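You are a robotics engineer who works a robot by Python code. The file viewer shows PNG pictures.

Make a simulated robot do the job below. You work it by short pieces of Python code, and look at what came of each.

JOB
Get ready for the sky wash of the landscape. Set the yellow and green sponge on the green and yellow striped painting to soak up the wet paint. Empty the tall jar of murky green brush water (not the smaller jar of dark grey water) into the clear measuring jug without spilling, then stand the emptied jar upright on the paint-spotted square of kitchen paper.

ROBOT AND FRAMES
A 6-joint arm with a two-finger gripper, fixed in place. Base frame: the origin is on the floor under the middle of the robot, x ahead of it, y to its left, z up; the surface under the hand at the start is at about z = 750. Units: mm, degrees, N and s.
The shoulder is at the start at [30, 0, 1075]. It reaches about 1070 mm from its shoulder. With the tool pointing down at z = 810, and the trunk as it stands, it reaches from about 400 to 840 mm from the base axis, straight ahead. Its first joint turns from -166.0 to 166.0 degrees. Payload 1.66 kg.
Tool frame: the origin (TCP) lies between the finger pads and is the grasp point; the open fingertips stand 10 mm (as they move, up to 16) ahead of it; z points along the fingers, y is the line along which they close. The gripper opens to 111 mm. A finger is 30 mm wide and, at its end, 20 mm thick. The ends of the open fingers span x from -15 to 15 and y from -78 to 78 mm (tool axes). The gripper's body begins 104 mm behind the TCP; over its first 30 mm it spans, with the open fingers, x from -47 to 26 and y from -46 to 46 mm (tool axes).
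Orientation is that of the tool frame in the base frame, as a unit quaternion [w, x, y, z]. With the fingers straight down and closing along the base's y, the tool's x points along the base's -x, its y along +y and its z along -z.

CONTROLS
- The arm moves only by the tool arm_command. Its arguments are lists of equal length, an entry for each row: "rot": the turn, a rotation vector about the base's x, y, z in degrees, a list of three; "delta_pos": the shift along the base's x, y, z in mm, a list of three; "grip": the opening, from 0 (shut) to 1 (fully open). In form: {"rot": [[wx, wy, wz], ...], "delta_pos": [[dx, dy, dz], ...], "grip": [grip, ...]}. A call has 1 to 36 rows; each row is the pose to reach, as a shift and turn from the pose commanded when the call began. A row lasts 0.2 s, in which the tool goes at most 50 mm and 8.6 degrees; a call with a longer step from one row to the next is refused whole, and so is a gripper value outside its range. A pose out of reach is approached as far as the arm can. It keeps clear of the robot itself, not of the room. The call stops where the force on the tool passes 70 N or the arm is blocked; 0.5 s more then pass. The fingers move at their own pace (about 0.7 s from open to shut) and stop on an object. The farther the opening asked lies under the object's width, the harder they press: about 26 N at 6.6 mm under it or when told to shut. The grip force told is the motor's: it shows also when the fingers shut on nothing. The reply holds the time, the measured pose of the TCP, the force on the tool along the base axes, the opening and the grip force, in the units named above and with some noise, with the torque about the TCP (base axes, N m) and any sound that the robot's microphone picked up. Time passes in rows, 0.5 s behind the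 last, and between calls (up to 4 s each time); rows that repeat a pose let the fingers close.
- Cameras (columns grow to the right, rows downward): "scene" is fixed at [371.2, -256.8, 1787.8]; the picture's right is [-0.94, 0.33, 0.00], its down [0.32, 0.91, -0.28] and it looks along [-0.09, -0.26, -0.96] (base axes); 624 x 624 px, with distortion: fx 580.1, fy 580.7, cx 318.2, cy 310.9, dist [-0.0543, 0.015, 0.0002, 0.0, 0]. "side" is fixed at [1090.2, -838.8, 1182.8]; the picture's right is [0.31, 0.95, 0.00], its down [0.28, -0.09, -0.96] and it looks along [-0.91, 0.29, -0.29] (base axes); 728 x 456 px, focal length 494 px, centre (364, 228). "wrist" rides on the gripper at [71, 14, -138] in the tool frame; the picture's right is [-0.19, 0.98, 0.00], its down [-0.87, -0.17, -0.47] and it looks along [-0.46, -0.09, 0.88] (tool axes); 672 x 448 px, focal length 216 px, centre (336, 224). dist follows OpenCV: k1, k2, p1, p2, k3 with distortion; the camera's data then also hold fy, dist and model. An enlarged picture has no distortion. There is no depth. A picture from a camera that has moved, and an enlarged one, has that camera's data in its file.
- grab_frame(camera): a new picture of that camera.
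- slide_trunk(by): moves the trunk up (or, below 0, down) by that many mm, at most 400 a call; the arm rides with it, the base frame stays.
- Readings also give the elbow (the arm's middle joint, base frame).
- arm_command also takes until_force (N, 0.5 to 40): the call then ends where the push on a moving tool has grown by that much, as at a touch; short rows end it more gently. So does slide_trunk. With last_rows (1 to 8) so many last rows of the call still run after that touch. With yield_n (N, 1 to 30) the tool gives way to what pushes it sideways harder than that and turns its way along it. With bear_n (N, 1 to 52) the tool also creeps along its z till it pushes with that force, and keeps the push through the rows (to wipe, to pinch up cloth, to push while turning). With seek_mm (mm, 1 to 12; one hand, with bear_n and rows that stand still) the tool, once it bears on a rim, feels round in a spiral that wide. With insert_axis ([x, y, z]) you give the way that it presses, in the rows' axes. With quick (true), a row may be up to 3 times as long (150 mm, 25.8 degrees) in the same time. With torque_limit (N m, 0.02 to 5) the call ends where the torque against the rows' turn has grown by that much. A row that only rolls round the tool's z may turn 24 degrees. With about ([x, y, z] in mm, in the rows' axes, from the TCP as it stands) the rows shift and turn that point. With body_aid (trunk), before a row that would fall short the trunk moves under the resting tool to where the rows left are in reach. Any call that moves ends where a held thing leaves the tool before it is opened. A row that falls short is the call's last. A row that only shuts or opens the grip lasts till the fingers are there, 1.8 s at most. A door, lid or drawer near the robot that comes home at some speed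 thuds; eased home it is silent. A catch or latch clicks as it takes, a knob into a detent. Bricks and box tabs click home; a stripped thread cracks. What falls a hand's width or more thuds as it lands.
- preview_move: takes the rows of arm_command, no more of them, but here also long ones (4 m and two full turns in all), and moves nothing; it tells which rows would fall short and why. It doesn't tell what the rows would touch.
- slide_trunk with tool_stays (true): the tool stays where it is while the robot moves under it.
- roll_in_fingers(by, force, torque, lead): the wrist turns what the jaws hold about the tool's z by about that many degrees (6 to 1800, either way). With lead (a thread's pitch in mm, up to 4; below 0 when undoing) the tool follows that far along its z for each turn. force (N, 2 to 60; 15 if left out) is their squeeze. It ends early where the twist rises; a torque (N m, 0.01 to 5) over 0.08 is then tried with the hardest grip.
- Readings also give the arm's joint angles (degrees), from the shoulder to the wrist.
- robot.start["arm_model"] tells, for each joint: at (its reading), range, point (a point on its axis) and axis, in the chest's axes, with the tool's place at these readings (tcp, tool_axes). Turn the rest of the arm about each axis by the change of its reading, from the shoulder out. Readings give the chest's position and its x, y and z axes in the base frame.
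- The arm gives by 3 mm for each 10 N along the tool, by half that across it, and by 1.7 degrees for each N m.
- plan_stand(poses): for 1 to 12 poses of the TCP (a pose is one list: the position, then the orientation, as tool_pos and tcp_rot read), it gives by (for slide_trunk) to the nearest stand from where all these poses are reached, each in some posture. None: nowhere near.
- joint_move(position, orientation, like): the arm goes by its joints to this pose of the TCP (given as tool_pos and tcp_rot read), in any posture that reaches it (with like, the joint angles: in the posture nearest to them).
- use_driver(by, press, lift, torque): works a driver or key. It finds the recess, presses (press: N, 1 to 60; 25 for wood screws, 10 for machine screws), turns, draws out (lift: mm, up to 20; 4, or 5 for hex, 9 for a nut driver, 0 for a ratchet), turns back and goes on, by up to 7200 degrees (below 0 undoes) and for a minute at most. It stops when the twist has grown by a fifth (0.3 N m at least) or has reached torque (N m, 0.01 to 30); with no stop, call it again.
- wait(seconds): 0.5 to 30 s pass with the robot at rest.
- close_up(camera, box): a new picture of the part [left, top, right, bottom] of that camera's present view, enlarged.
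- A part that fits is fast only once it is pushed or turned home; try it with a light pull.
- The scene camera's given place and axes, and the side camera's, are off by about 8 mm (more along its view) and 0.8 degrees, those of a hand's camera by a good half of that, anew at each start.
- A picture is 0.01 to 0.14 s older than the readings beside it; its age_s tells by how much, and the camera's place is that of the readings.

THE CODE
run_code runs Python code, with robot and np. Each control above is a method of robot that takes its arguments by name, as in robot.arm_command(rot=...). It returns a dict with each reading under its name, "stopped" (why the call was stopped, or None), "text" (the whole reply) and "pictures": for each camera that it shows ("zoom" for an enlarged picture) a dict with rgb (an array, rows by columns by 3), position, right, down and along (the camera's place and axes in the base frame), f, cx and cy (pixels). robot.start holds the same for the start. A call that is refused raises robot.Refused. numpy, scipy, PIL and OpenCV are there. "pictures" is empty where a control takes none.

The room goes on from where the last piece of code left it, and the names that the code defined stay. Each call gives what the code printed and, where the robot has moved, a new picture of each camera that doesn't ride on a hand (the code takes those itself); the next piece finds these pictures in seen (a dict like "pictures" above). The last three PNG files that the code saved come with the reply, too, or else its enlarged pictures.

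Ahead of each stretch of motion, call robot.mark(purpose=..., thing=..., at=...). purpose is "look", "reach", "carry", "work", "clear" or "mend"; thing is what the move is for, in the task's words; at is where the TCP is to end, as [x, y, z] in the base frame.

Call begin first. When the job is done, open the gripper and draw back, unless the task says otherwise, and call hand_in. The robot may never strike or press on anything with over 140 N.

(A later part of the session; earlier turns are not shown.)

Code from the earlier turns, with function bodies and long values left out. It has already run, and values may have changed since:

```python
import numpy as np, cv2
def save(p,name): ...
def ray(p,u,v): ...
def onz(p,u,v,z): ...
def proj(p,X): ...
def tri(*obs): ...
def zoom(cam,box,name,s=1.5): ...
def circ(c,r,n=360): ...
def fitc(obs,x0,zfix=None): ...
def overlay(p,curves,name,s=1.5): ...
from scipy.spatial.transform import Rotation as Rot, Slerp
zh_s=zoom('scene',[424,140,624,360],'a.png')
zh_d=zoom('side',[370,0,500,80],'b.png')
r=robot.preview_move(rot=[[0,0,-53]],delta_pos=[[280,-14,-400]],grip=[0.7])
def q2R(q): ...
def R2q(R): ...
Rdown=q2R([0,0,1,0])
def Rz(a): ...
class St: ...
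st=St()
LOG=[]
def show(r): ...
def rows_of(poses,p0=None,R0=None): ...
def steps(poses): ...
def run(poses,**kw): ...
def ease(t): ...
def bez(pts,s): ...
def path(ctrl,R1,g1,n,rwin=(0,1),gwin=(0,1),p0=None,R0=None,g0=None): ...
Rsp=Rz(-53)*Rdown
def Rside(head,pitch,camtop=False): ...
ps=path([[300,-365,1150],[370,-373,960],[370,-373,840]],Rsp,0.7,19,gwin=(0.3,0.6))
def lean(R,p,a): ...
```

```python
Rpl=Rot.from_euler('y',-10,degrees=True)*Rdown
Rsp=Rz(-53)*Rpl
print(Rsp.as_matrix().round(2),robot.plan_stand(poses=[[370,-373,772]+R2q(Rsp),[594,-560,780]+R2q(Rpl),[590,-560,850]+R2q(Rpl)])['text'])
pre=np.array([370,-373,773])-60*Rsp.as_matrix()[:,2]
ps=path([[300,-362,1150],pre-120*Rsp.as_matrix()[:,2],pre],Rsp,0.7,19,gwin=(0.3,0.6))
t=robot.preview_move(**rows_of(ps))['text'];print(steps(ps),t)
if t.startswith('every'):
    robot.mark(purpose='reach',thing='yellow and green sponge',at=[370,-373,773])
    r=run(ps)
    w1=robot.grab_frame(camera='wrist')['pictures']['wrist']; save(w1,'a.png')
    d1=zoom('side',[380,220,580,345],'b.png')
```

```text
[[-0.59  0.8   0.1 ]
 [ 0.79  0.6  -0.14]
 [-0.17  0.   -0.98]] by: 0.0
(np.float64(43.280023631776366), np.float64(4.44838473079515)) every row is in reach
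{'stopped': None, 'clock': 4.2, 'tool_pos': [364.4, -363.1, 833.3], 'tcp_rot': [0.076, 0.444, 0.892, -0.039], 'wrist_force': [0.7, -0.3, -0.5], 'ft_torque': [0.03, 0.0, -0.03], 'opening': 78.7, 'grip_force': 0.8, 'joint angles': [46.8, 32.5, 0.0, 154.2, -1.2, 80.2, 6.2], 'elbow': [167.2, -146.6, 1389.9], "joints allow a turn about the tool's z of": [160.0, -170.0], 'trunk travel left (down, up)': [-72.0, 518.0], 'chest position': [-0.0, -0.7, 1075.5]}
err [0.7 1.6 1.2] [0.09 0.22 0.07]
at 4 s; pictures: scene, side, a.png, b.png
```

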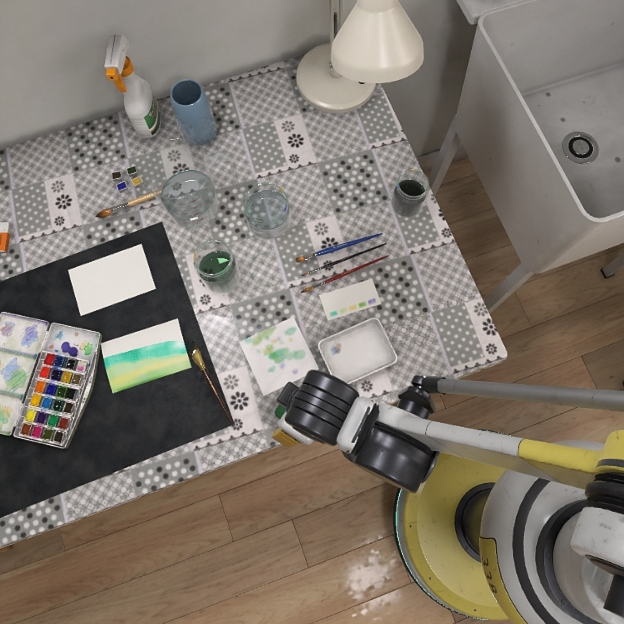

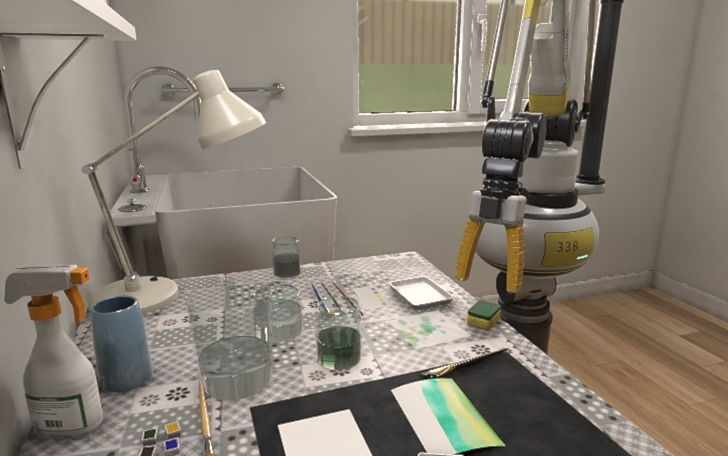

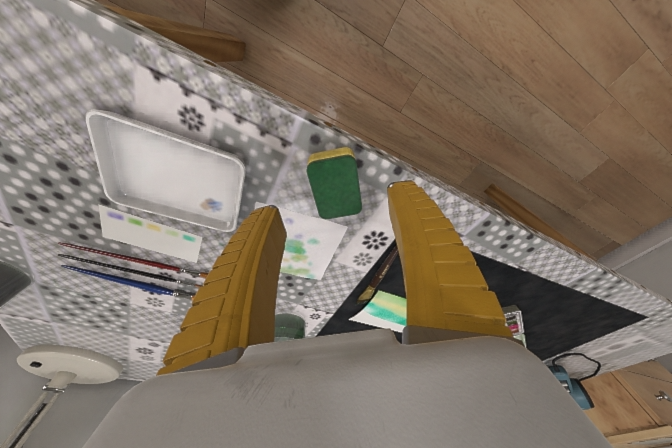

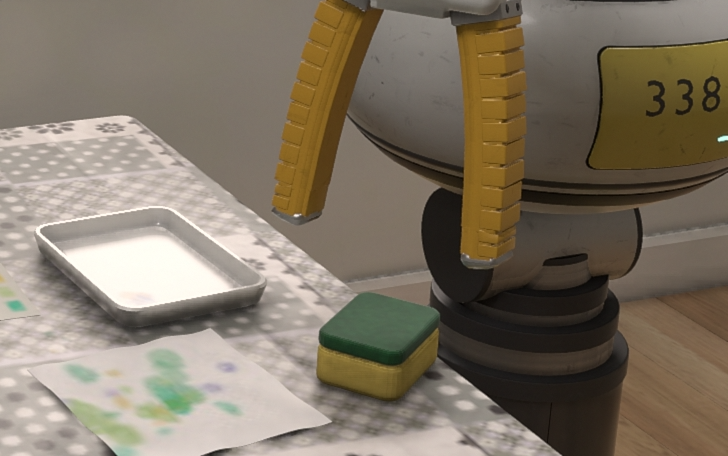

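```python
w1z=zoom('wrist',[230,135,450,285],'a.png')
def toolpts(r,pts): return np.array(r['tool_pos'])+q2R(r['tcp_rot']).apply(pts)
o=r['opening']/2
tips=toolpts(r,np.array([[x,s*y,13] for x in(-15,15) for s in(-1,1) for y in(o,o+20)]))
sp=np.array([[370.4,-409.6,777],[334,-362,777],[369,-335.4,777],[408.4,-384,777],[426,-531.7,751],[316.6,-542.6,751],[305.1,-434.8,751],[414.4,-423.3,751]])
def big(X): return np.vstack([X+d for d in np.random.randn(15,3)*0.3])
overlay(w1z,[big(tips),big(sp)],'a.png');overlay(d1,[big(tips),big(sp)],'b.png')
```

```text
at 4 s; pictures: a.png, b.png
```

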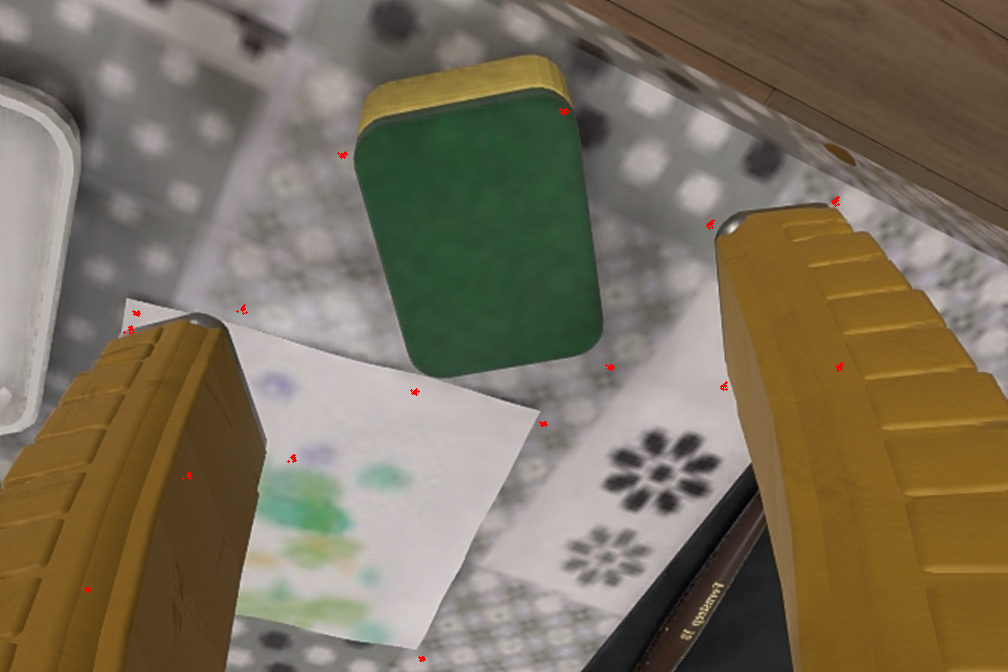

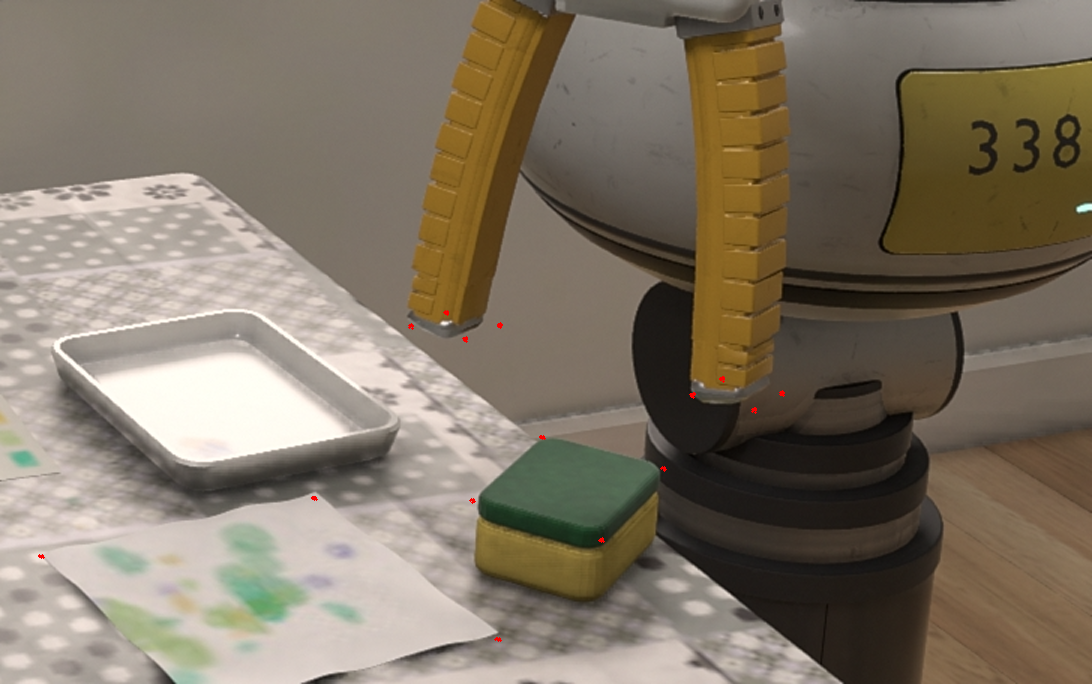

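```python
gp=np.array([368.5,-371.5,771])
robot.mark(purpose='reach',thing='yellow and green sponge',at=gp.tolist())
ps=path([gp],Rsp,0.62,6)
ps+=[(gp,Rsp,0.345)]
r=run(ps)
w2=zoom('wrist',[230,135,450,285],'a.png')
d2=zoom('side',[420,260,548,340],'b.png')
```

```text
{'stopped': None, 'clock': 6.3, 'tool_pos': [369.4, -369.5, 770.6], 'tcp_rot': [0.078, 0.444, 0.892, -0.04], 'wrist_force': [-0.9, 0.2, 0.3], 'ft_torque': [-0.02, 0.0, 0.0], 'opening': 38.8, 'grip_force': 3.1, 'joint angles': [46.9, 43.1, 0.0, 162.6, -1.1, 80.0, 6.1], 'elbow': [203.0, -188.0, 1345.9], "joints allow a turn about the tool's z of": [160.0, -170.0], 'trunk travel left (down, up)': [-72.0, 518.0], 'chest position': [-0.0, -0.8, 1075.5]}
err [ 0.9  2.  -0.4] [-0.12  0.06  0.07]
at 6 s; pictures: scene, side, a.png, b.png
```

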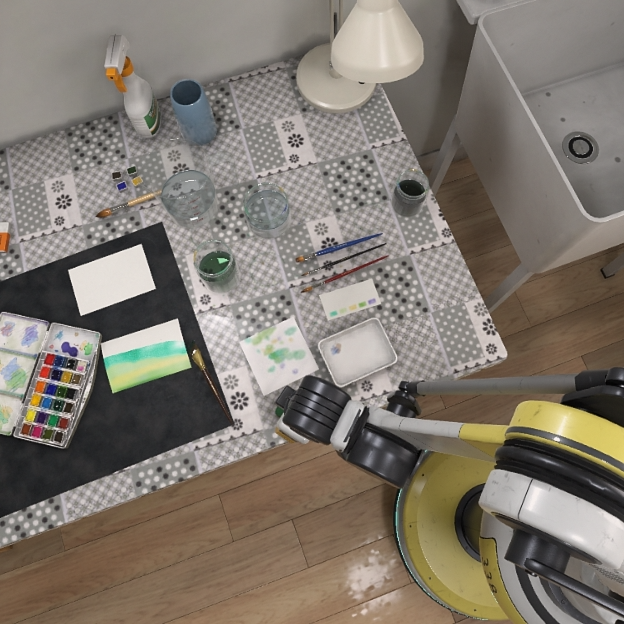

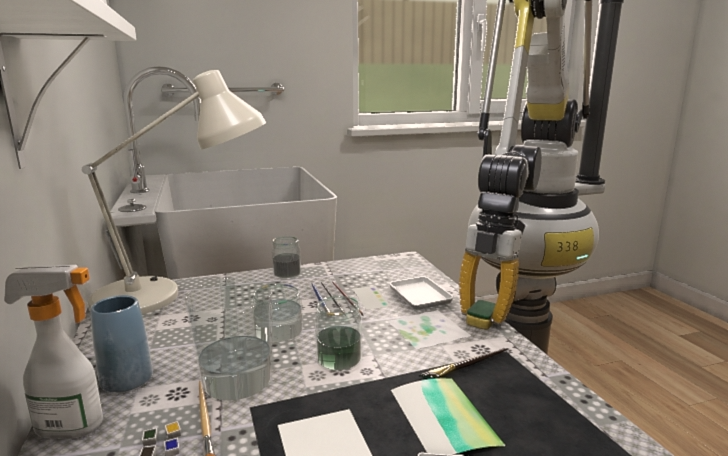

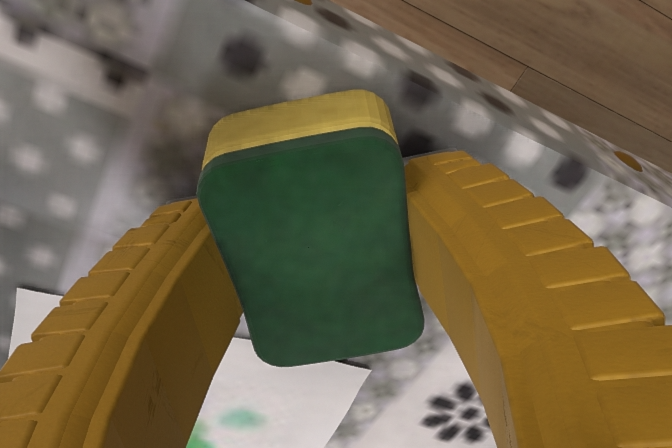

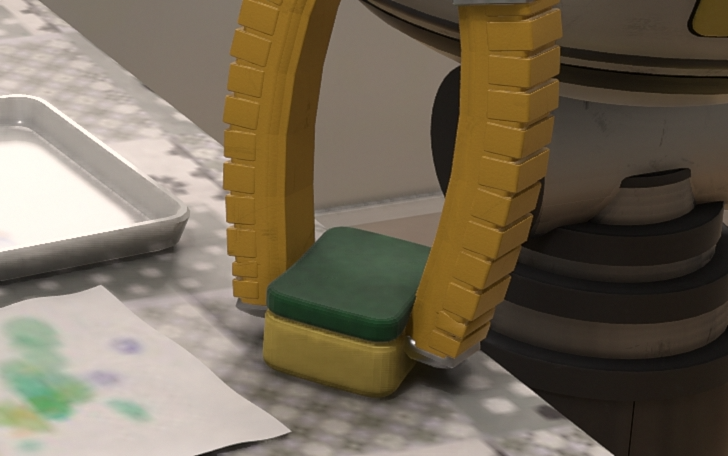

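```python
r=run([(gp,Rsp,0.30)])
if r['grip_force']>4.5:
    robot.mark(purpose='carry',thing='yellow and green sponge',at=[593,-561,781])
    ps=path([gp+[5,-7,120],[570,-545,890],[592,-562,797]],Rpl,0.30,16,rwin=(0.1,0.9))
    t=robot.preview_move(**rows_of(ps))['text'];print(steps(ps),t)
    if t.startswith('every'):
        r=run(ps)
w3=zoom('wrist',[180,100,510,320],'a.png')
d3=zoom('side',[370,356,530,456],'b.png')
```

```text
{'stopped': None, 'clock': 6.9, 'tool_pos': [369.3, -369.4, 770.8], 'tcp_rot': [0.078, 0.444, 0.892, -0.04], 'wrist_force': [-0.1, -0.3, -0.5], 'mean force': [0.15, -0.19, 0.01], 'ft_torque': [0.01, -0.02, -0.03], 'opening': 32.4, 'grip_force': 4.7, 'joint angles': [46.9, 43.1, 0.0, 162.6, -1.1, 80.0, 6.1], 'elbow': [203.0, -188.0, 1345.9], "joints allow a turn about the tool's z of": [160.0, -170.0], 'trunk travel left (down, up)': [-72.0, 518.0], 'chest position': [-0.1, -0.7, 1075.5]}
err [ 0.8  2.1 -0.2] [-0.12  0.06  0.07]
(np.float64(35.31814221634991), np.float64(6.438974767436505)) every row is in reach
{'stopped': None, 'clock': 10.4, 'tool_pos': [593.1, -561.4, 797.1], 'tcp_rot': [0.088, 0.0, 0.996, -0.001], 'wrist_force': [0.6, -0.8, -0.2], 'ft_torque': [-0.01, -0.01, 0.02], 'opening': 32.4, 'grip_force': 5.6, 'joint angles': [47.2, 70.9, 0.0, 116.4, 7.4, 83.0, -47.6], 'elbow': [270.3, -259.1, 1199.8], "joints allow a turn about the tool's z of": [220.0, -120.0], 'trunk travel left (down, up)': [-72.0, 518.0], 'chest position': [-0.1, -0.7, 1075.5]}
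err [1.1 0.6 0.1] [-0.11 -0.1  -0.01]
at 10 s; pictures: scene, side, a.png, b.png
```

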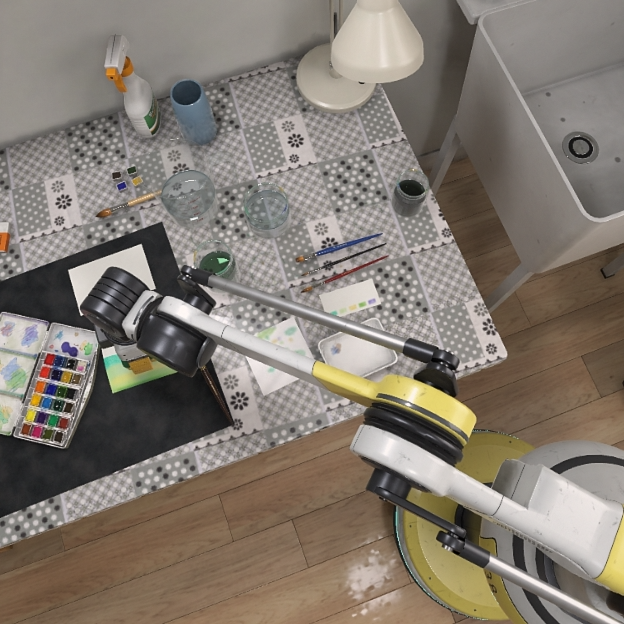

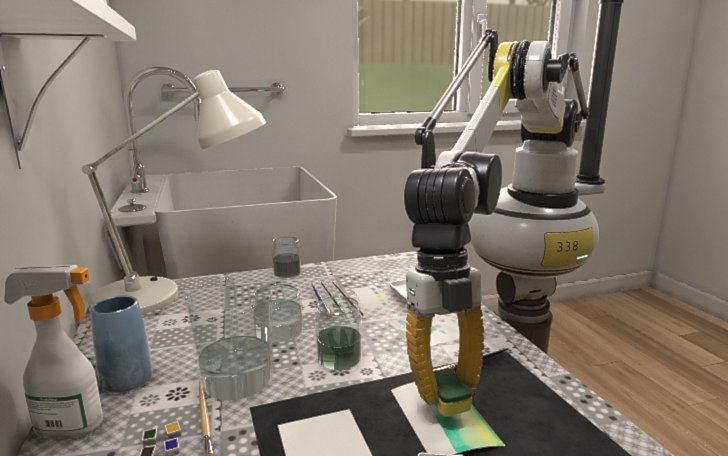

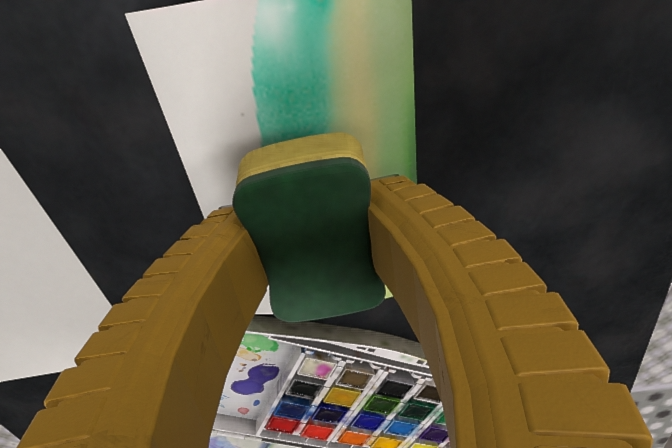

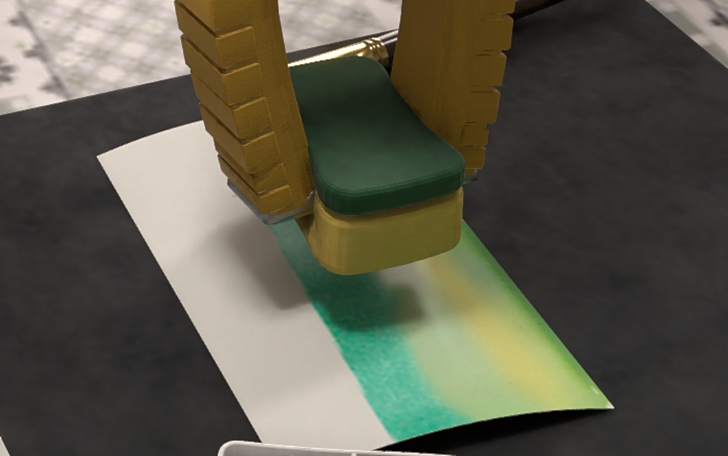

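```python
robot.mark(purpose='carry',thing='yellow and green sponge',at=[592,-561,778])
ps=[(np.array([592,-561.5,z]),Rpl,0.30) for z in (793,789,786,783,781,779,777,775)]
r=run(ps,until_force=1.8)
w3=zoom('wrist',[180,100,510,320],'a.png')
d3=zoom('side',[370,356,530,456],'b.png')
```

```text
{'stopped': None, 'clock': 12.3, 'tool_pos': [593.4, -560.4, 776.1], 'tcp_rot': [0.089, 0.0, 0.996, -0.002], 'wrist_force': [0.3, 1.6, -1.1], 'ft_torque': [-0.02, 0.01, 0.0], 'opening': 32.4, 'grip_force': 4.6, 'joint angles': [47.2, 73.1, 0.0, 118.0, 7.4, 83.0, -47.6], 'elbow': [273.0, -263.4, 1186.7], "joints allow a turn about the tool's z of": [220.0, -120.0], 'trunk travel left (down, up)': [-72.0, 518.0], 'chest position': [-0.0, -0.7, 1075.5]}
err [1.4 1.1 1.1] [-0.23 -0.21 -0.02]
at 12 s; pictures: scene, side, a.png, b.png
```

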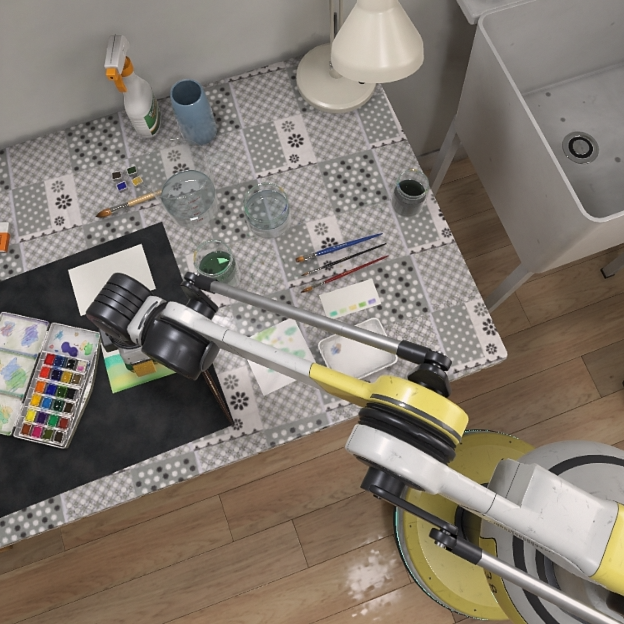

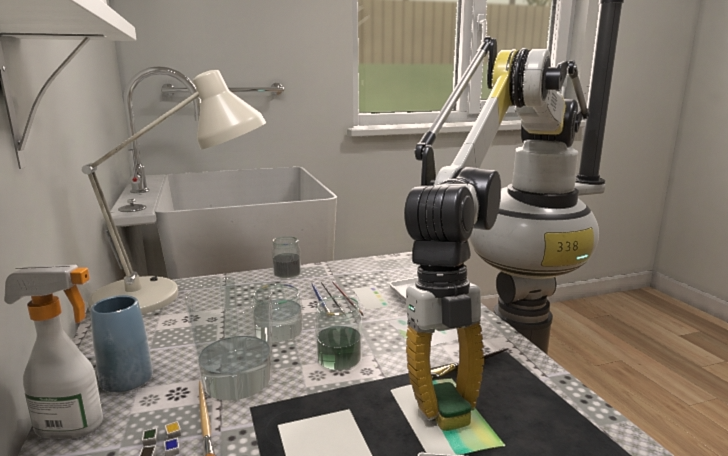

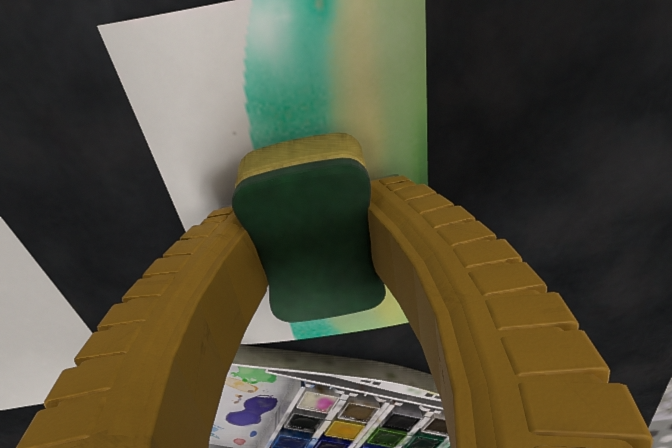

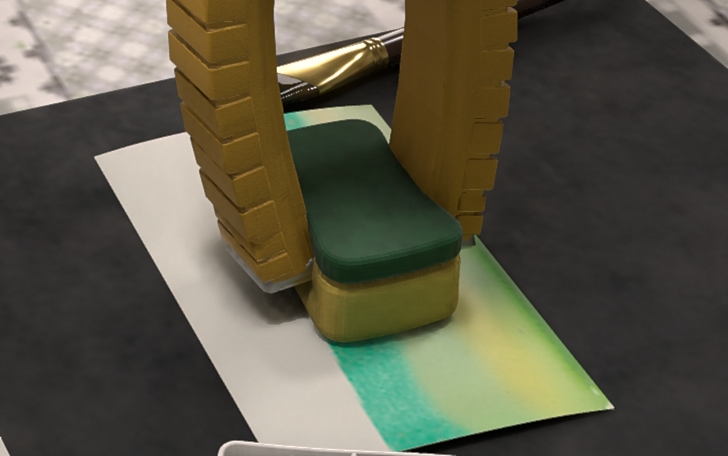

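```python
def ik(p,R,sz=1075.5):
    M=R.as_matrix(); W=np.array(p)-250*M[:,2]
    az=np.arctan2(W[1],W[0]-30); r=np.hypot(W[0]-30,W[1])-100; z=W[2]-sz
    L1,L2=374.4,345.7; d=np.hypot(r,z); ph=np.arctan2(r,z)
    if d>L1+L2: return None
    j2=ph-np.arccos((L1*L1+d*d-L2*L2)/(2*L1*d)); j4=ph+np.arccos((L2*L2+d*d-L1*L1)/(2*L2*d))
    Ml=Rot.from_euler('z',-az).as_matrix()@M; zz=Ml[:,2]
    j6=np.arccos(zz[0]); j5=np.arctan2(zz[1],-zz[2])
    B=(Rot.from_euler('x',j5)*Rot.from_euler('y',j6-np.pi/2)*Rdown).as_matrix()
    T=B.T@Ml; j7=np.arctan2(T[1,0],T[0,0])
    return np.r_[np.degrees([-az,j2,j4,j5,j6,j7]),d].round(1)
for r_ in LOG[:4]: print(ik(r_['tool_pos'],q2R(r_['tcp_rot'])),r_['joint angles'])
JAR=np.array([420.,-664.5]); JUG=np.array([431.,-823.5]); PAP=np.array([365.5,-482.5])
PIT=15; ZG=800; DEEP=5
def hv(hd): return np.array([np.cos(np.radians(hd)),np.sin(np.radians(hd)),0])
def jarframe(hd,th):
    h=hv(hd); d=np.cross(h,[0,0,1]); Q=Rot.from_rotvec(h*np.radians(th)); return h,d,Q
def pourpose(hd,th,up,zl):
    h,d,Q=jarframe(hd,th); lip=np.r_[JUG,zl]-up*d
    return lip+Q.apply(-32*d+np.array([0,0,ZG-850])+DEEP*h), Q*Rside(hd,PIT,True)
for hd in(-85,-90,-100): print('grasp',hd,ik(np.r_[JAR,ZG]+DEEP*hv(hd),Rside(hd,PIT,True)),ik(np.r_[JAR,ZG]-85*Rside(hd,PIT,True).as_matrix()[:,2],Rside(hd,PIT,True)))
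for hd in(-120,-125,-130): print('place',hd,ik(np.r_[PAP,ZG]+DEEP*hv(hd),Rside(hd,PIT,True)),ik(np.r_[PAP,ZG]-70*Rside(hd,PIT,True).as_matrix()[:,2],Rside(hd,PIT,True)))
for hd in(-92,-97,-102):
    for th,up,zl in((0,70,950),(35,40,950),(60,22,945),(90,20,935),(110,15,925),(130,10,920)):
        p,R=pourpose(hd,th,up,zl); print(hd,th,p.round(),ik(p,R))
```

```text
[ 46.8  32.5 154.3  -1.2  80.3   6.3 351.4] [46.8, 32.5, 0.0, 154.2, -1.2, 80.2, 6.2]
[ 46.8  43.4 163.   -1.2  80.    6.2 363.1] [46.9, 43.1, 0.0, 162.6, -1.1, 80.0, 6.1]
[ 46.8  43.4 163.   -1.2  80.    6.2 363. ] [46.9, 43.1, 0.0, 162.6, -1.1, 80.0, 6.1]
[ 47.2  71.2 116.3   7.4  83.1 -47.7 665.1] [47.2, 70.9, 0.0, 116.4, 7.4, 83.0, -47.6]
grasp -85 [  49.3   71.8  161.4  -65.4   38.4 -109.8  511.5] [  43.4   66.   170.7  -68.    43.8 -106.3  440.5]
grasp -90 [  47.7   72.5  159.3  -68.3   44.4 -105.9  523.4] [  41.2   66.6  167.6  -70.4   50.5 -102.7  458.7]
grasp -100 [  45.    74.4  154.4  -71.9   56.3 -100.3  551.9] [ 37.8  68.6 160.4 -73.2  63.2 -97.8 501.4]
place -120 [ 31.5  70.4 166.7 -75.   88.6 -90.4 480.7] [ 23.7  67.8 165.2 -74.9  96.1 -88.4 475.8]
place -125 [ 31.5  71.2 163.5 -75.   93.4 -89.1 499.3] [ 24.1  69.  161.1 -74.7 100.5 -87.1 500.3]
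place -130 [ 31.7  72.2 160.3 -74.8  98.  -87.8 518. ] [ 24.7  70.4 157.  -74.5 104.8 -86.  524.6]
-92 0 [ 533. -832.  900.] [  49.1   83.3  116.5  -68.5   44.9 -105.6  690.1]
-92 35 [ 526. -832.  927.] [ 51.6  75.5 123.2 -67.5  33.7 -73.  658.7]
-92 60 [ 512. -831.  948.] [ 53.5  72.2 127.4 -73.1  26.4 -44.4 638.3]
-92 90 [ 501. -831.  967.] [ 54.8  72.  130.5 -90.   22.2   0.  628.3]
-92 110 [ 482. -830.  972.] [  55.8   72.8  133.1 -103.3   22.7   31.7  622.7]
-92 130 [ 459. -829.  977.] [  56.5   73.7  135.2 -112.6   25.6   59.6  619. ]
-97 0 [ 532. -841.  900.] [  48.5   90.1  108.5  -70.3   50.2 -102.9  710.9]
-97 35 [ 525. -840.  927.] [ 50.7  78.8 119.  -70.4  39.2 -69.5 676.4]
-97 60 [ 511. -838.  948.] [ 52.5  74.6 124.3 -76.   32.3 -41.1 653.5]
-97 90 [ 500. -837.  967.] [ 53.6  73.9 127.9 -90.   28.4   0.  641.8]
-97 110 [ 481. -835.  972.] [  54.4   74.4  130.8 -100.6   28.8   28.7  634.9]
-97 130 [ 458. -832.  977.] [  55.1   75.2  133.1 -108.5   31.6   54.9  630.1]
-102 0 [ 530. -850.  900.] None
-102 35 [ 523. -848.  927.] [ 50.   83.3 113.6 -72.4  44.6 -66.8 695.1]
-102 60 [ 509. -845.  948.] [ 51.5  77.6 120.6 -77.9  38.  -38.7 670. ]
-102 90 [ 498. -843.  967.] [ 52.5  76.3 124.7 -90.   34.5   0.  656.9]
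-102 110 [ 480. -839.  972.] [ 53.3  76.5 128.  -98.9  34.9  26.7 648.7]
-102 130 [ 457. -834.  977.] [  53.9   77.   130.5 -105.8   37.6   51.7  643. ]
at 12 s; pictures: none, as the robot has not moved
```

```python
def handpts(o):
    pts=[]
    for z in np.linspace(-104,14,15):
        f=(z+104)/118; yin=22+(o/2-22)*min(1,f*1.25); yout=max(48+(o/2+23-48)*min(1,f*1.6),yin+20)
        for x in(-18+3*f,0,18-3*f):
            for s in(-1,1): pts+=[[x,s*yin,z],[x,s*yout,z]]
    for z in(-104,-134,-165):
        for x in(-50,-10,30):
            for y in(-48,0,48): pts.append([x,y,z])
    for z in(-190,-220,-250,-290):
        for a in np.linspace(0,6.28,12): pts.append([55*np.cos(a),55*np.sin(a),z])
    for dx in(-22,22):
        for dy in(-25,25):
            for dz in(-25,10): pts.append([71+dx,14+dy,-138+dz])
    return np.array(pts)
OBS={'jar':(420,-664.5,36,850),'jug':(431,-823.5,61,896),'spout':(486,-823,17,896),'handle':(352,-820,24,893),'clear':(300,-742.6,45,830),'cup':(372,-980,38,878),'spray':(470,-1020,55,985),'sponge':(594,-561,38,783),'tray':(235,-440,75,772),'box':(800,-500,140,775)}
def cyl(X,c):
    dr=np.hypot(X[:,0]-c[0],X[:,1]-c[1])-c[2]; dz=X[:,2]-c[3]
    return np.where((dr<0)&(dz<0),np.maximum(dr,dz),np.hypot(np.maximum(dr,0),np.maximum(dz,0))).min()
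def check(ps,held=None,skip=(),o=None):
    for p,R,g in ps:
        H=handpts(111*g if o is None else o)
        X=p+R.apply(H if held is None else np.vstack([H,held]))
        ds={k:cyl(X,c) for k,c in OBS.items() if k not in skip}; k=sorted(ds,key=ds.get)[:2]
        print(np.round(p),ik(p,R),'table',round(X[:,2].min()-751),[(a,round(ds[a])) for a in k])
HG=-96; Rg=Rside(HG,PIT,True); zg=Rg.as_matrix()[:,2]
gj=np.r_[JAR,ZG]+DEEP*hv(HG); prej=gj-85*zg
p_up=np.array([583,-556,825.])
rel=[(st.p,st.R,0.56)]
psA=path([st.p+[-15,3,130],[500,-480,900],prej-80*zg,prej],Rg,1.0,27,rwin=(0.1,0.97),gwin=(0.35,0.7),g0=0.56)
print(steps(psA),robot.preview_move(**rows_of(rel+psA))['text']); check(psA)
```

```text
(np.float64(16.62899982305891), np.float64(7.587545926001618)) every row is in reach
[ 592. -561.  776.] [ 47.3  73.2 117.8   7.4  83.2 -47.7 666.4] table 9 [('sponge', -7), ('box', 51)]
[ 592. -561.  779.] [ 47.3  72.9 117.7   7.4  83.2 -47.7 665.9] table 11 [('sponge', -7), ('box', 51)]
[ 591. -561.  784.] [ 47.3  72.3 117.5   7.4  83.2 -47.8 664.9] table 16 [('sponge', -7), ('box', 52)]
[ 590. -561.  790.] [ 47.2  71.5 117.2   6.7  83.3 -48.1 663.8] table 22 [('sponge', -7), ('box', 54)]
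[ 588. -560.  798.] [ 46.8  70.4 116.7   5.4  83.4 -48.8 662.3] table 30 [('sponge', -1), ('box', 57)]
[ 586. -559.  808.] [ 46.2  69.1 116.3   3.2  83.5 -49.8 660.2] table 39 [('sponge', 8), ('box', 63)]
[ 583. -557.  819.] [ 4.530e+01  6.760e+01  1.159e+02  4.000e-01  8.370e+01 -5.110e+01
  6.570e+02] table 48 [('sponge', 19), ('box', 72)]
[ 578. -554.  830.] [ 44.3  65.7 115.9  -3.1  83.9 -52.8 652.3] table 59 [('sponge', 30), ('box', 82)]
[ 572. -550.  842.] [ 43.1  63.6 116.3  -7.2  84.  -54.8 645.5] table 68 [('sponge', 40), ('box', 94)]
[ 564. -544.  853.] [ 41.7  61.2 117.3 -11.7  84.1 -57.  635.7] table 76 [('sponge', 51), ('box', 108)]
[ 554. -538.  863.] [ 40.3  58.7 119.1 -16.7  84.1 -59.5 622.5] table 83 [('sponge', 64), ('jar', 119)]
[ 541. -531.  871.] [ 38.8  56.3 121.8 -22.   84.  -62.3 605.9] table 87 [('sponge', 77), ('jar', 117)]
[ 526. -525.  875.] [ 37.5  54.2 125.2 -27.5  83.7 -65.5 586.3] table 88 [('sponge', 85), ('jar', 115)]
[ 510. -520.  875.] [ 36.2  52.7 129.4 -33.1  83.1 -68.9 565.1] table 86 [('sponge', 87), ('jar', 111)]
[ 494. -518.  872.] [ 35.3  52.1 134.  -38.6  82.1 -72.5 544.1] table 82 [('sponge', 86), ('jar', 105)]
[ 479. -519.  866.] [ 34.7  52.4 138.9 -44.   80.6 -76.3 525.1] table 76 [('sponge', 85), ('jar', 99)]
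[ 466. -524.  859.] [ 34.5  53.6 143.6 -49.   78.6 -80.2 509.4] table 69 [('sponge', 79), ('jar', 91)]
[ 455. -530.  852.] [ 34.6  55.3 148.  -53.7  76.1 -83.9 497.5] table 63 [('sponge', 73), ('jar', 83)]
[ 447. -539.  845.] [ 35.   57.4 151.9 -57.9  73.3 -87.4 489.4] table 59 [('sponge', 68), ('jar', 76)]
[ 440. -548.  838.] [ 35.6  59.7 155.2 -61.5  70.2 -90.6 484.4] table 56 [('sponge', 64), ('jar', 69)]
[ 436. -557.  833.] [ 36.4  61.8 157.9 -64.7  67.2 -93.3 482.1] table 54 [('sponge', 62), ('jar', 63)]
[ 432. -566.  829.] [ 37.2  63.7 159.9 -67.3  64.4 -95.5 481.5] table 54 [('jar', 58), ('sponge', 60)]
[ 430. -573.  827.] [ 37.9  65.3 161.4 -69.4  61.9 -97.3 482. ] table 53 [('jar', 53), ('sponge', 58)]
[ 429. -580.  824.] [ 38.6  66.5 162.4 -70.9  59.9 -98.5 483.1] table 53 [('jar', 50), ('sponge', 57)]
[ 429. -584.  823.] [ 39.   67.3 162.9 -71.8  58.6 -99.3 484.3] table 51 [('jar', 48), ('sponge', 56)]
[ 428. -587.  822.] [ 39.3  67.7 163.  -72.2  58.  -99.6 485.4] table 50 [('jar', 46), ('sponge', 56)]
[ 428. -588.  822.] [ 39.4  67.8 163.  -72.2  57.9 -99.7 485.9] table 50 [('jar', 46), ('sponge', 56)]
at 12 s; pictures: scene, side
```

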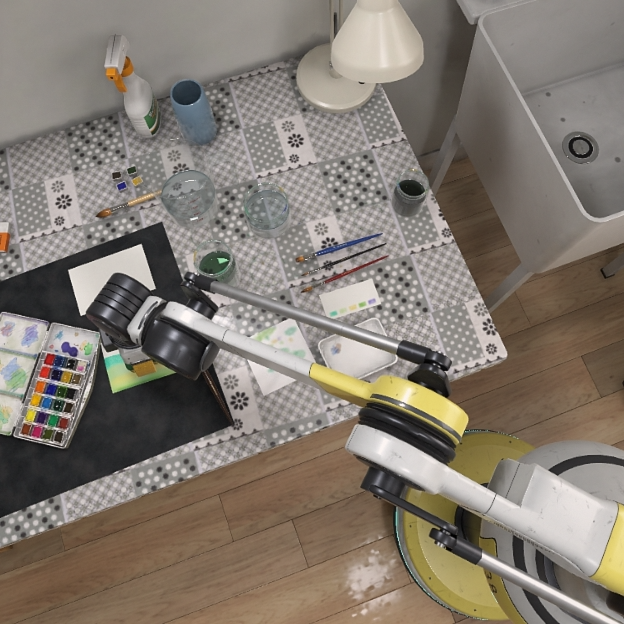

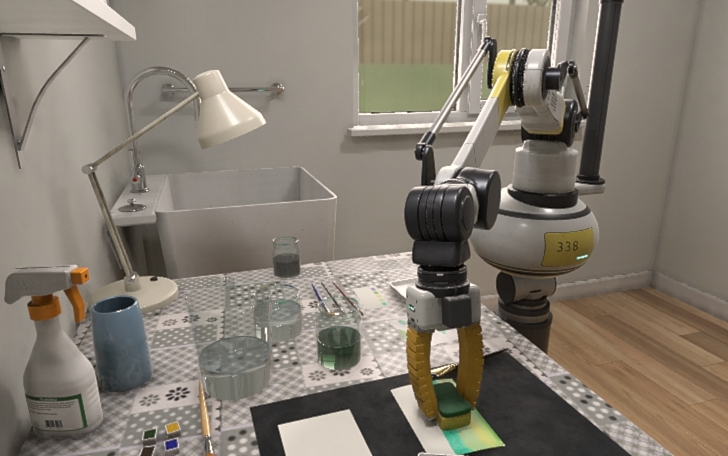

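```python
np.set_printoptions(suppress=True)
p_up=st.p+[-6,1,38]
robot.mark(purpose='clear',thing='yellow and green sponge',at=p_up.tolist())
r=run([(st.p,st.R,0.58)]+path([p_up],st.R,0.58,4,g0=0.58))
psA=path([st.p+[-15,8,70],[490,-490,895],prej-80*zg,prej],Rg,1.0,22,gwin=(0.2,0.6))
t=robot.preview_move(**rows_of(psA))['text'];print(steps(psA),t)
if t.startswith('every') and r['stopped'] is None:
    robot.mark(purpose='reach',thing='tall jar of murky green brush water',at=gj.round().tolist())
    r=run(psA)
w4=robot.grab_frame(camera='wrist')['pictures']['wrist']; save(w4,'a.png')
d4=zoom('side',[280,256,600,456],'b.png')
s4=zoom('scene',[90,210,310,430],'c.png')
```

```text
{'stopped': None, 'clock': 14.3, 'tool_pos': [585.5, -560.1, 814.1], 'tcp_rot': [0.089, 0.001, 0.996, -0.002], 'wrist_force': [0.1, 0.2, 0.9], 'ft_torque': [-0.01, 0.03, 0.0], 'opening': 64.7, 'grip_force': 1.1, 'joint angles': [47.5, 68.4, 0.0, 116.1, 7.4, 83.0, -47.9], 'elbow': [267.0, -258.1, 1211.6], "joints allow a turn about the tool's z of": [220.0, -120.0], 'trunk travel left (down, up)': [-72.0, 518.0], 'chest position': [-0.1, -0.7, 1075.5]}
err [-0.5  0.4  1.1] [-0.22 -0.21 -0.13]
(np.float64(17.313033261093672), np.float64(8.080163178360909)) every row is in reach
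{'stopped': None, 'clock': 19.0, 'tool_pos': [428.8, -586.4, 821.6], 'tcp_rot': [-0.451, -0.532, 0.591, -0.406], 'wrist_force': [-0.3, 0.0, 0.0], 'ft_torque': [0.03, 0.01, 0.02], 'opening': 110.0, 'grip_force': 0.1, 'joint angles': [39.3, 67.6, 0.0, 162.8, -72.0, 58.1, -99.8], 'elbow': [299.4, -216.7, 1217.5], "joints allow a turn about the tool's z of": [270.0, -70.0], 'trunk travel left (down, up)': [-72.0, 518.0], 'chest position': [-0.0, -0.7, 1075.5]}
err [ 0.7  1.4 -0.4] [ 0.3  -0.03 -0.01]
at 19 s; pictures: scene, side, a.png, b.png, c.png
```

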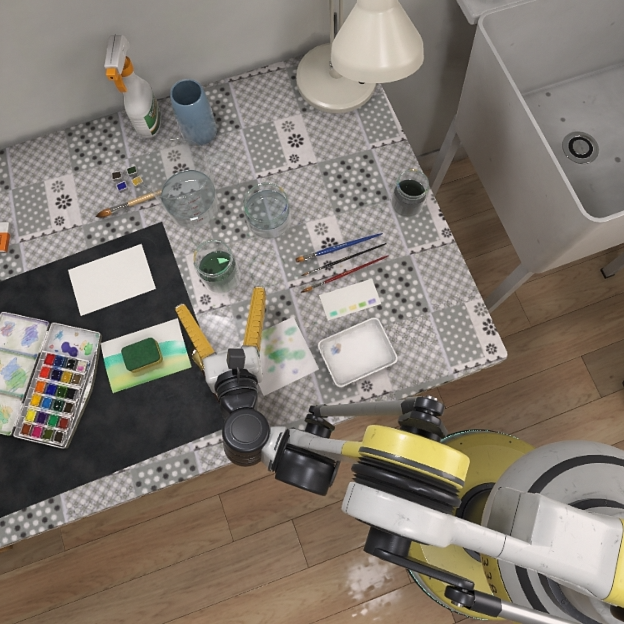

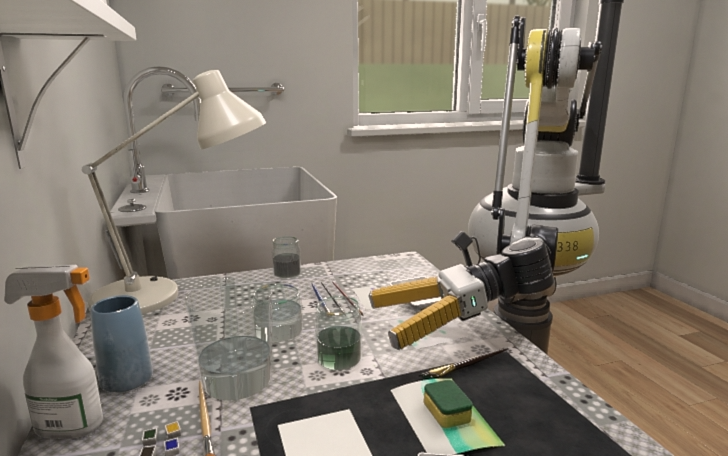

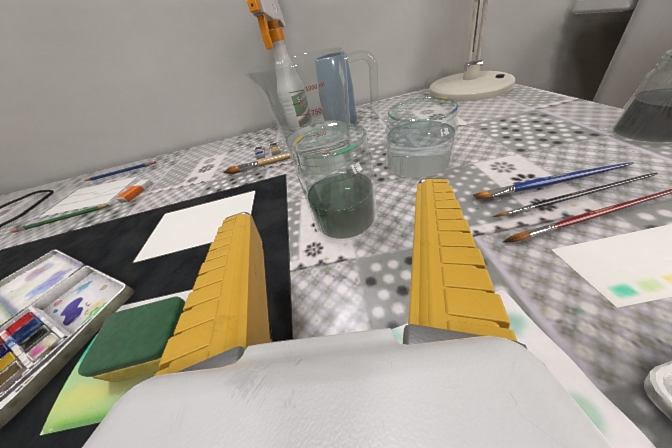

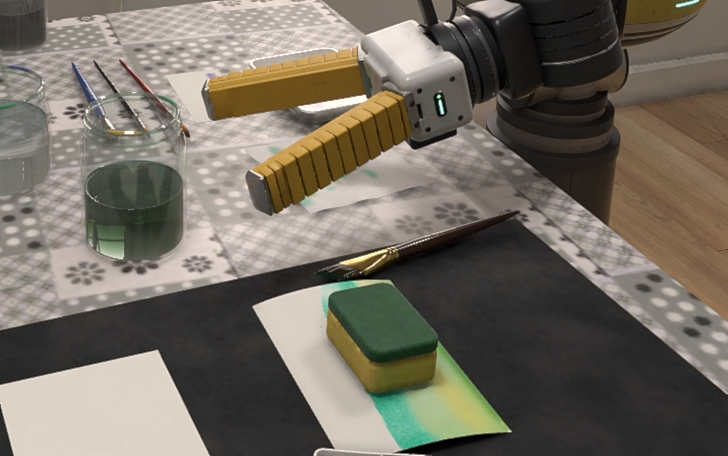

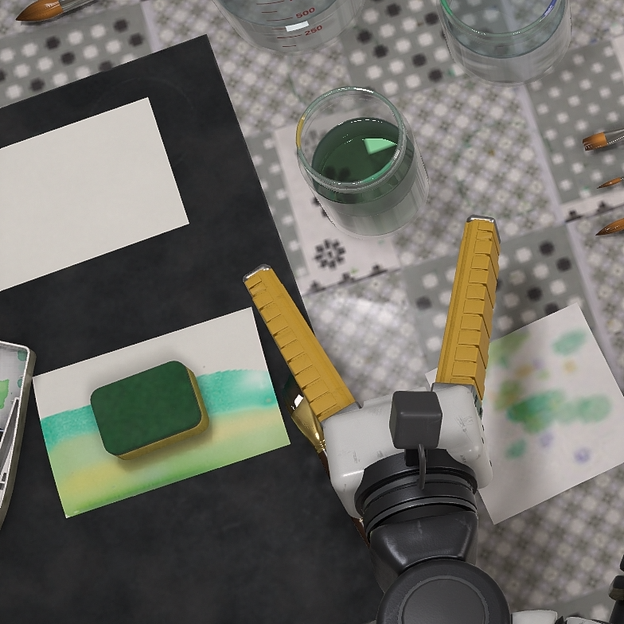

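```python
a=tri((s4,256,267),(d4,258,192)); b=tri((s4,481,217),(d4,207,99))
print(a,b,(a[0]+b[0])/2,toolpts(r,np.array([[0,0,9.],[0,67,9],[0,-67,9]])))
w4z=zoom('wrist',[190,35,505,245],'a.png')
cs=[circ([*JAR,850],33.1,60),circ([*JAR,752],35,60),circ([*JUG,895],59.1,90),circ([300,-742.6,828.7],40.5,60)]
overlay(w4z,cs,'b.png')
overlay(s4,[big(toolpts(r,np.array([[x,y,z] for x in(-11,11) for y,z in((56,10),(-56,10),(77,4),(-77,4))])))],'c.png')
```

```text
(array([ 503.26508689, -607.81465153,  826.32865458]), [3.1, 3.1]) (array([ 362.16736108, -593.28979573,  825.31124827]), [2.6, 2.6]) [ 432.71622398 -600.55222363  825.81995142] [[ 427.89061089 -595.03312485  819.22467543]
 [ 361.25931305 -588.01385529  819.22280044]
 [ 494.52190873 -602.0523944   819.22655041]]
at 19 s; pictures: a.png, b.png, c.png
```

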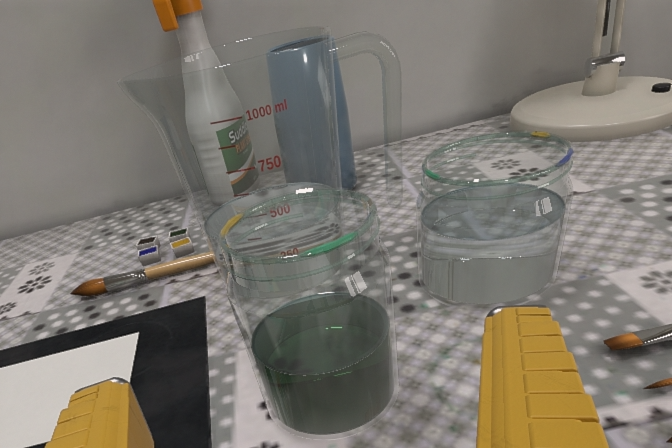

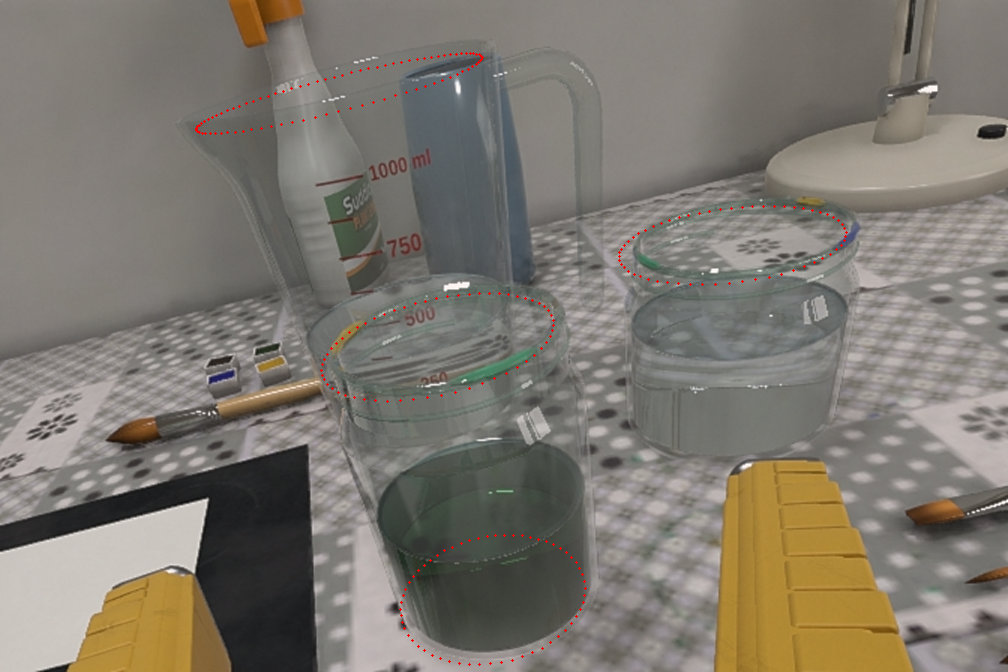

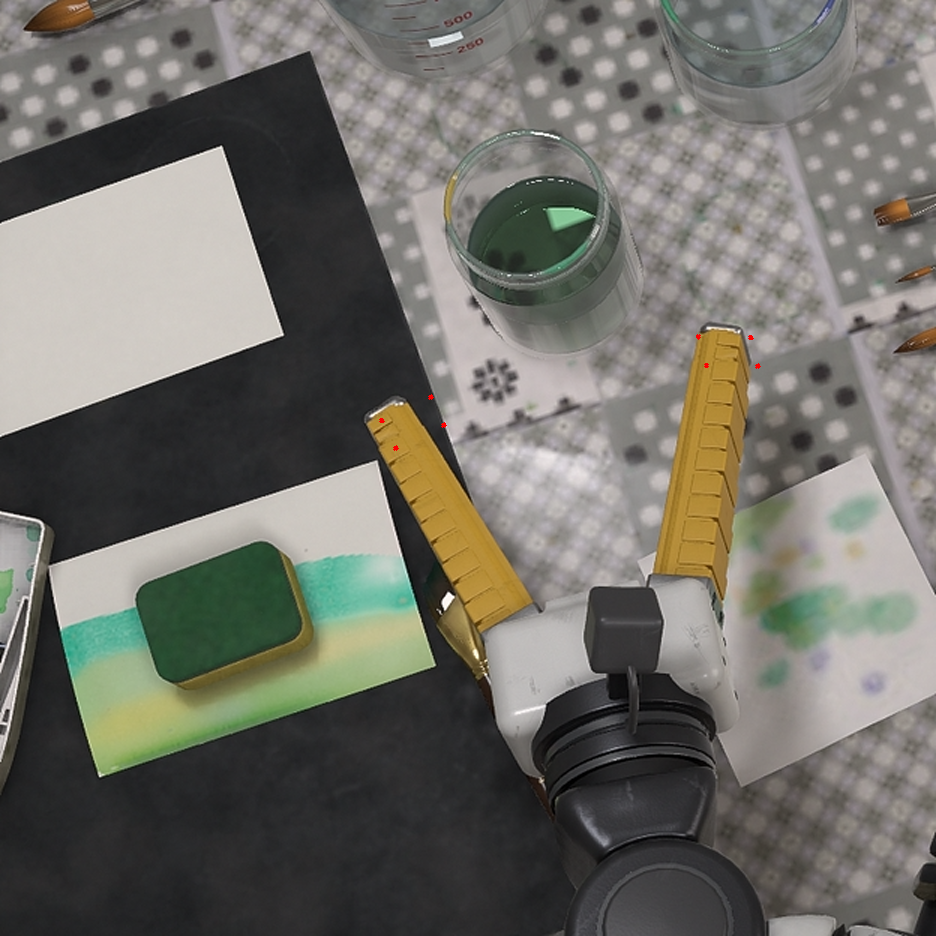

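```python
JAR=np.array([416.,-661.5]); JUG=np.array([426.,-820.5]); PAP=np.array([362.,-481.])
for k in OBS: OBS[k]=(OBS[k][0]-4.5,OBS[k][1]+3,OBS[k][2],OBS[k][3]+1)
gj=np.r_[JAR,ZG-1]+DEEP*hv(HG)
robot.mark(purpose='reach',thing='tall jar of murky green brush water',at=gj.round().tolist())
ps=path([gj-40*zg,gj],Rg,0.82,8,gwin=(0.6,1))+[(gj,Rg,0.72),(gj,Rg,0.65),(gj,Rg,0.56)]
r=run(ps)
w5=zoom('wrist',[160,30,520,270],'a.png')
d5=zoom('side',[280,280,440,380],'b.png')
s5=zoom('scene',[155,215,275,335],'c.png')
```

```text
{'stopped': None, 'clock': 22.1, 'tool_pos': [417.1, -666.1, 799.5], 'tcp_rot': [-0.452, -0.531, 0.59, -0.406], 'wrist_force': [0.6, 0.1, -0.2], 'mean force': [-0.42, 0.09, 0.1], 'ft_torque': [0.04, 0.0, -0.01], 'opening': 72.7, 'grip_force': 24.1, 'joint angles': [46.0, 73.1, 0.0, 156.9, -70.5, 51.8, -102.5], 'elbow': [278.5, -258.4, 1181.8], "joints allow a turn about the tool's z of": [270.0, -70.0], 'trunk travel left (down, up)': [-72.0, 518.0], 'chest position': [-0.1, -0.8, 1075.5]}
err [1.6 0.4 0.5] [ 0.14  0.04 -0.07]
at 22 s; pictures: scene, side, a.png, b.png, c.png
```

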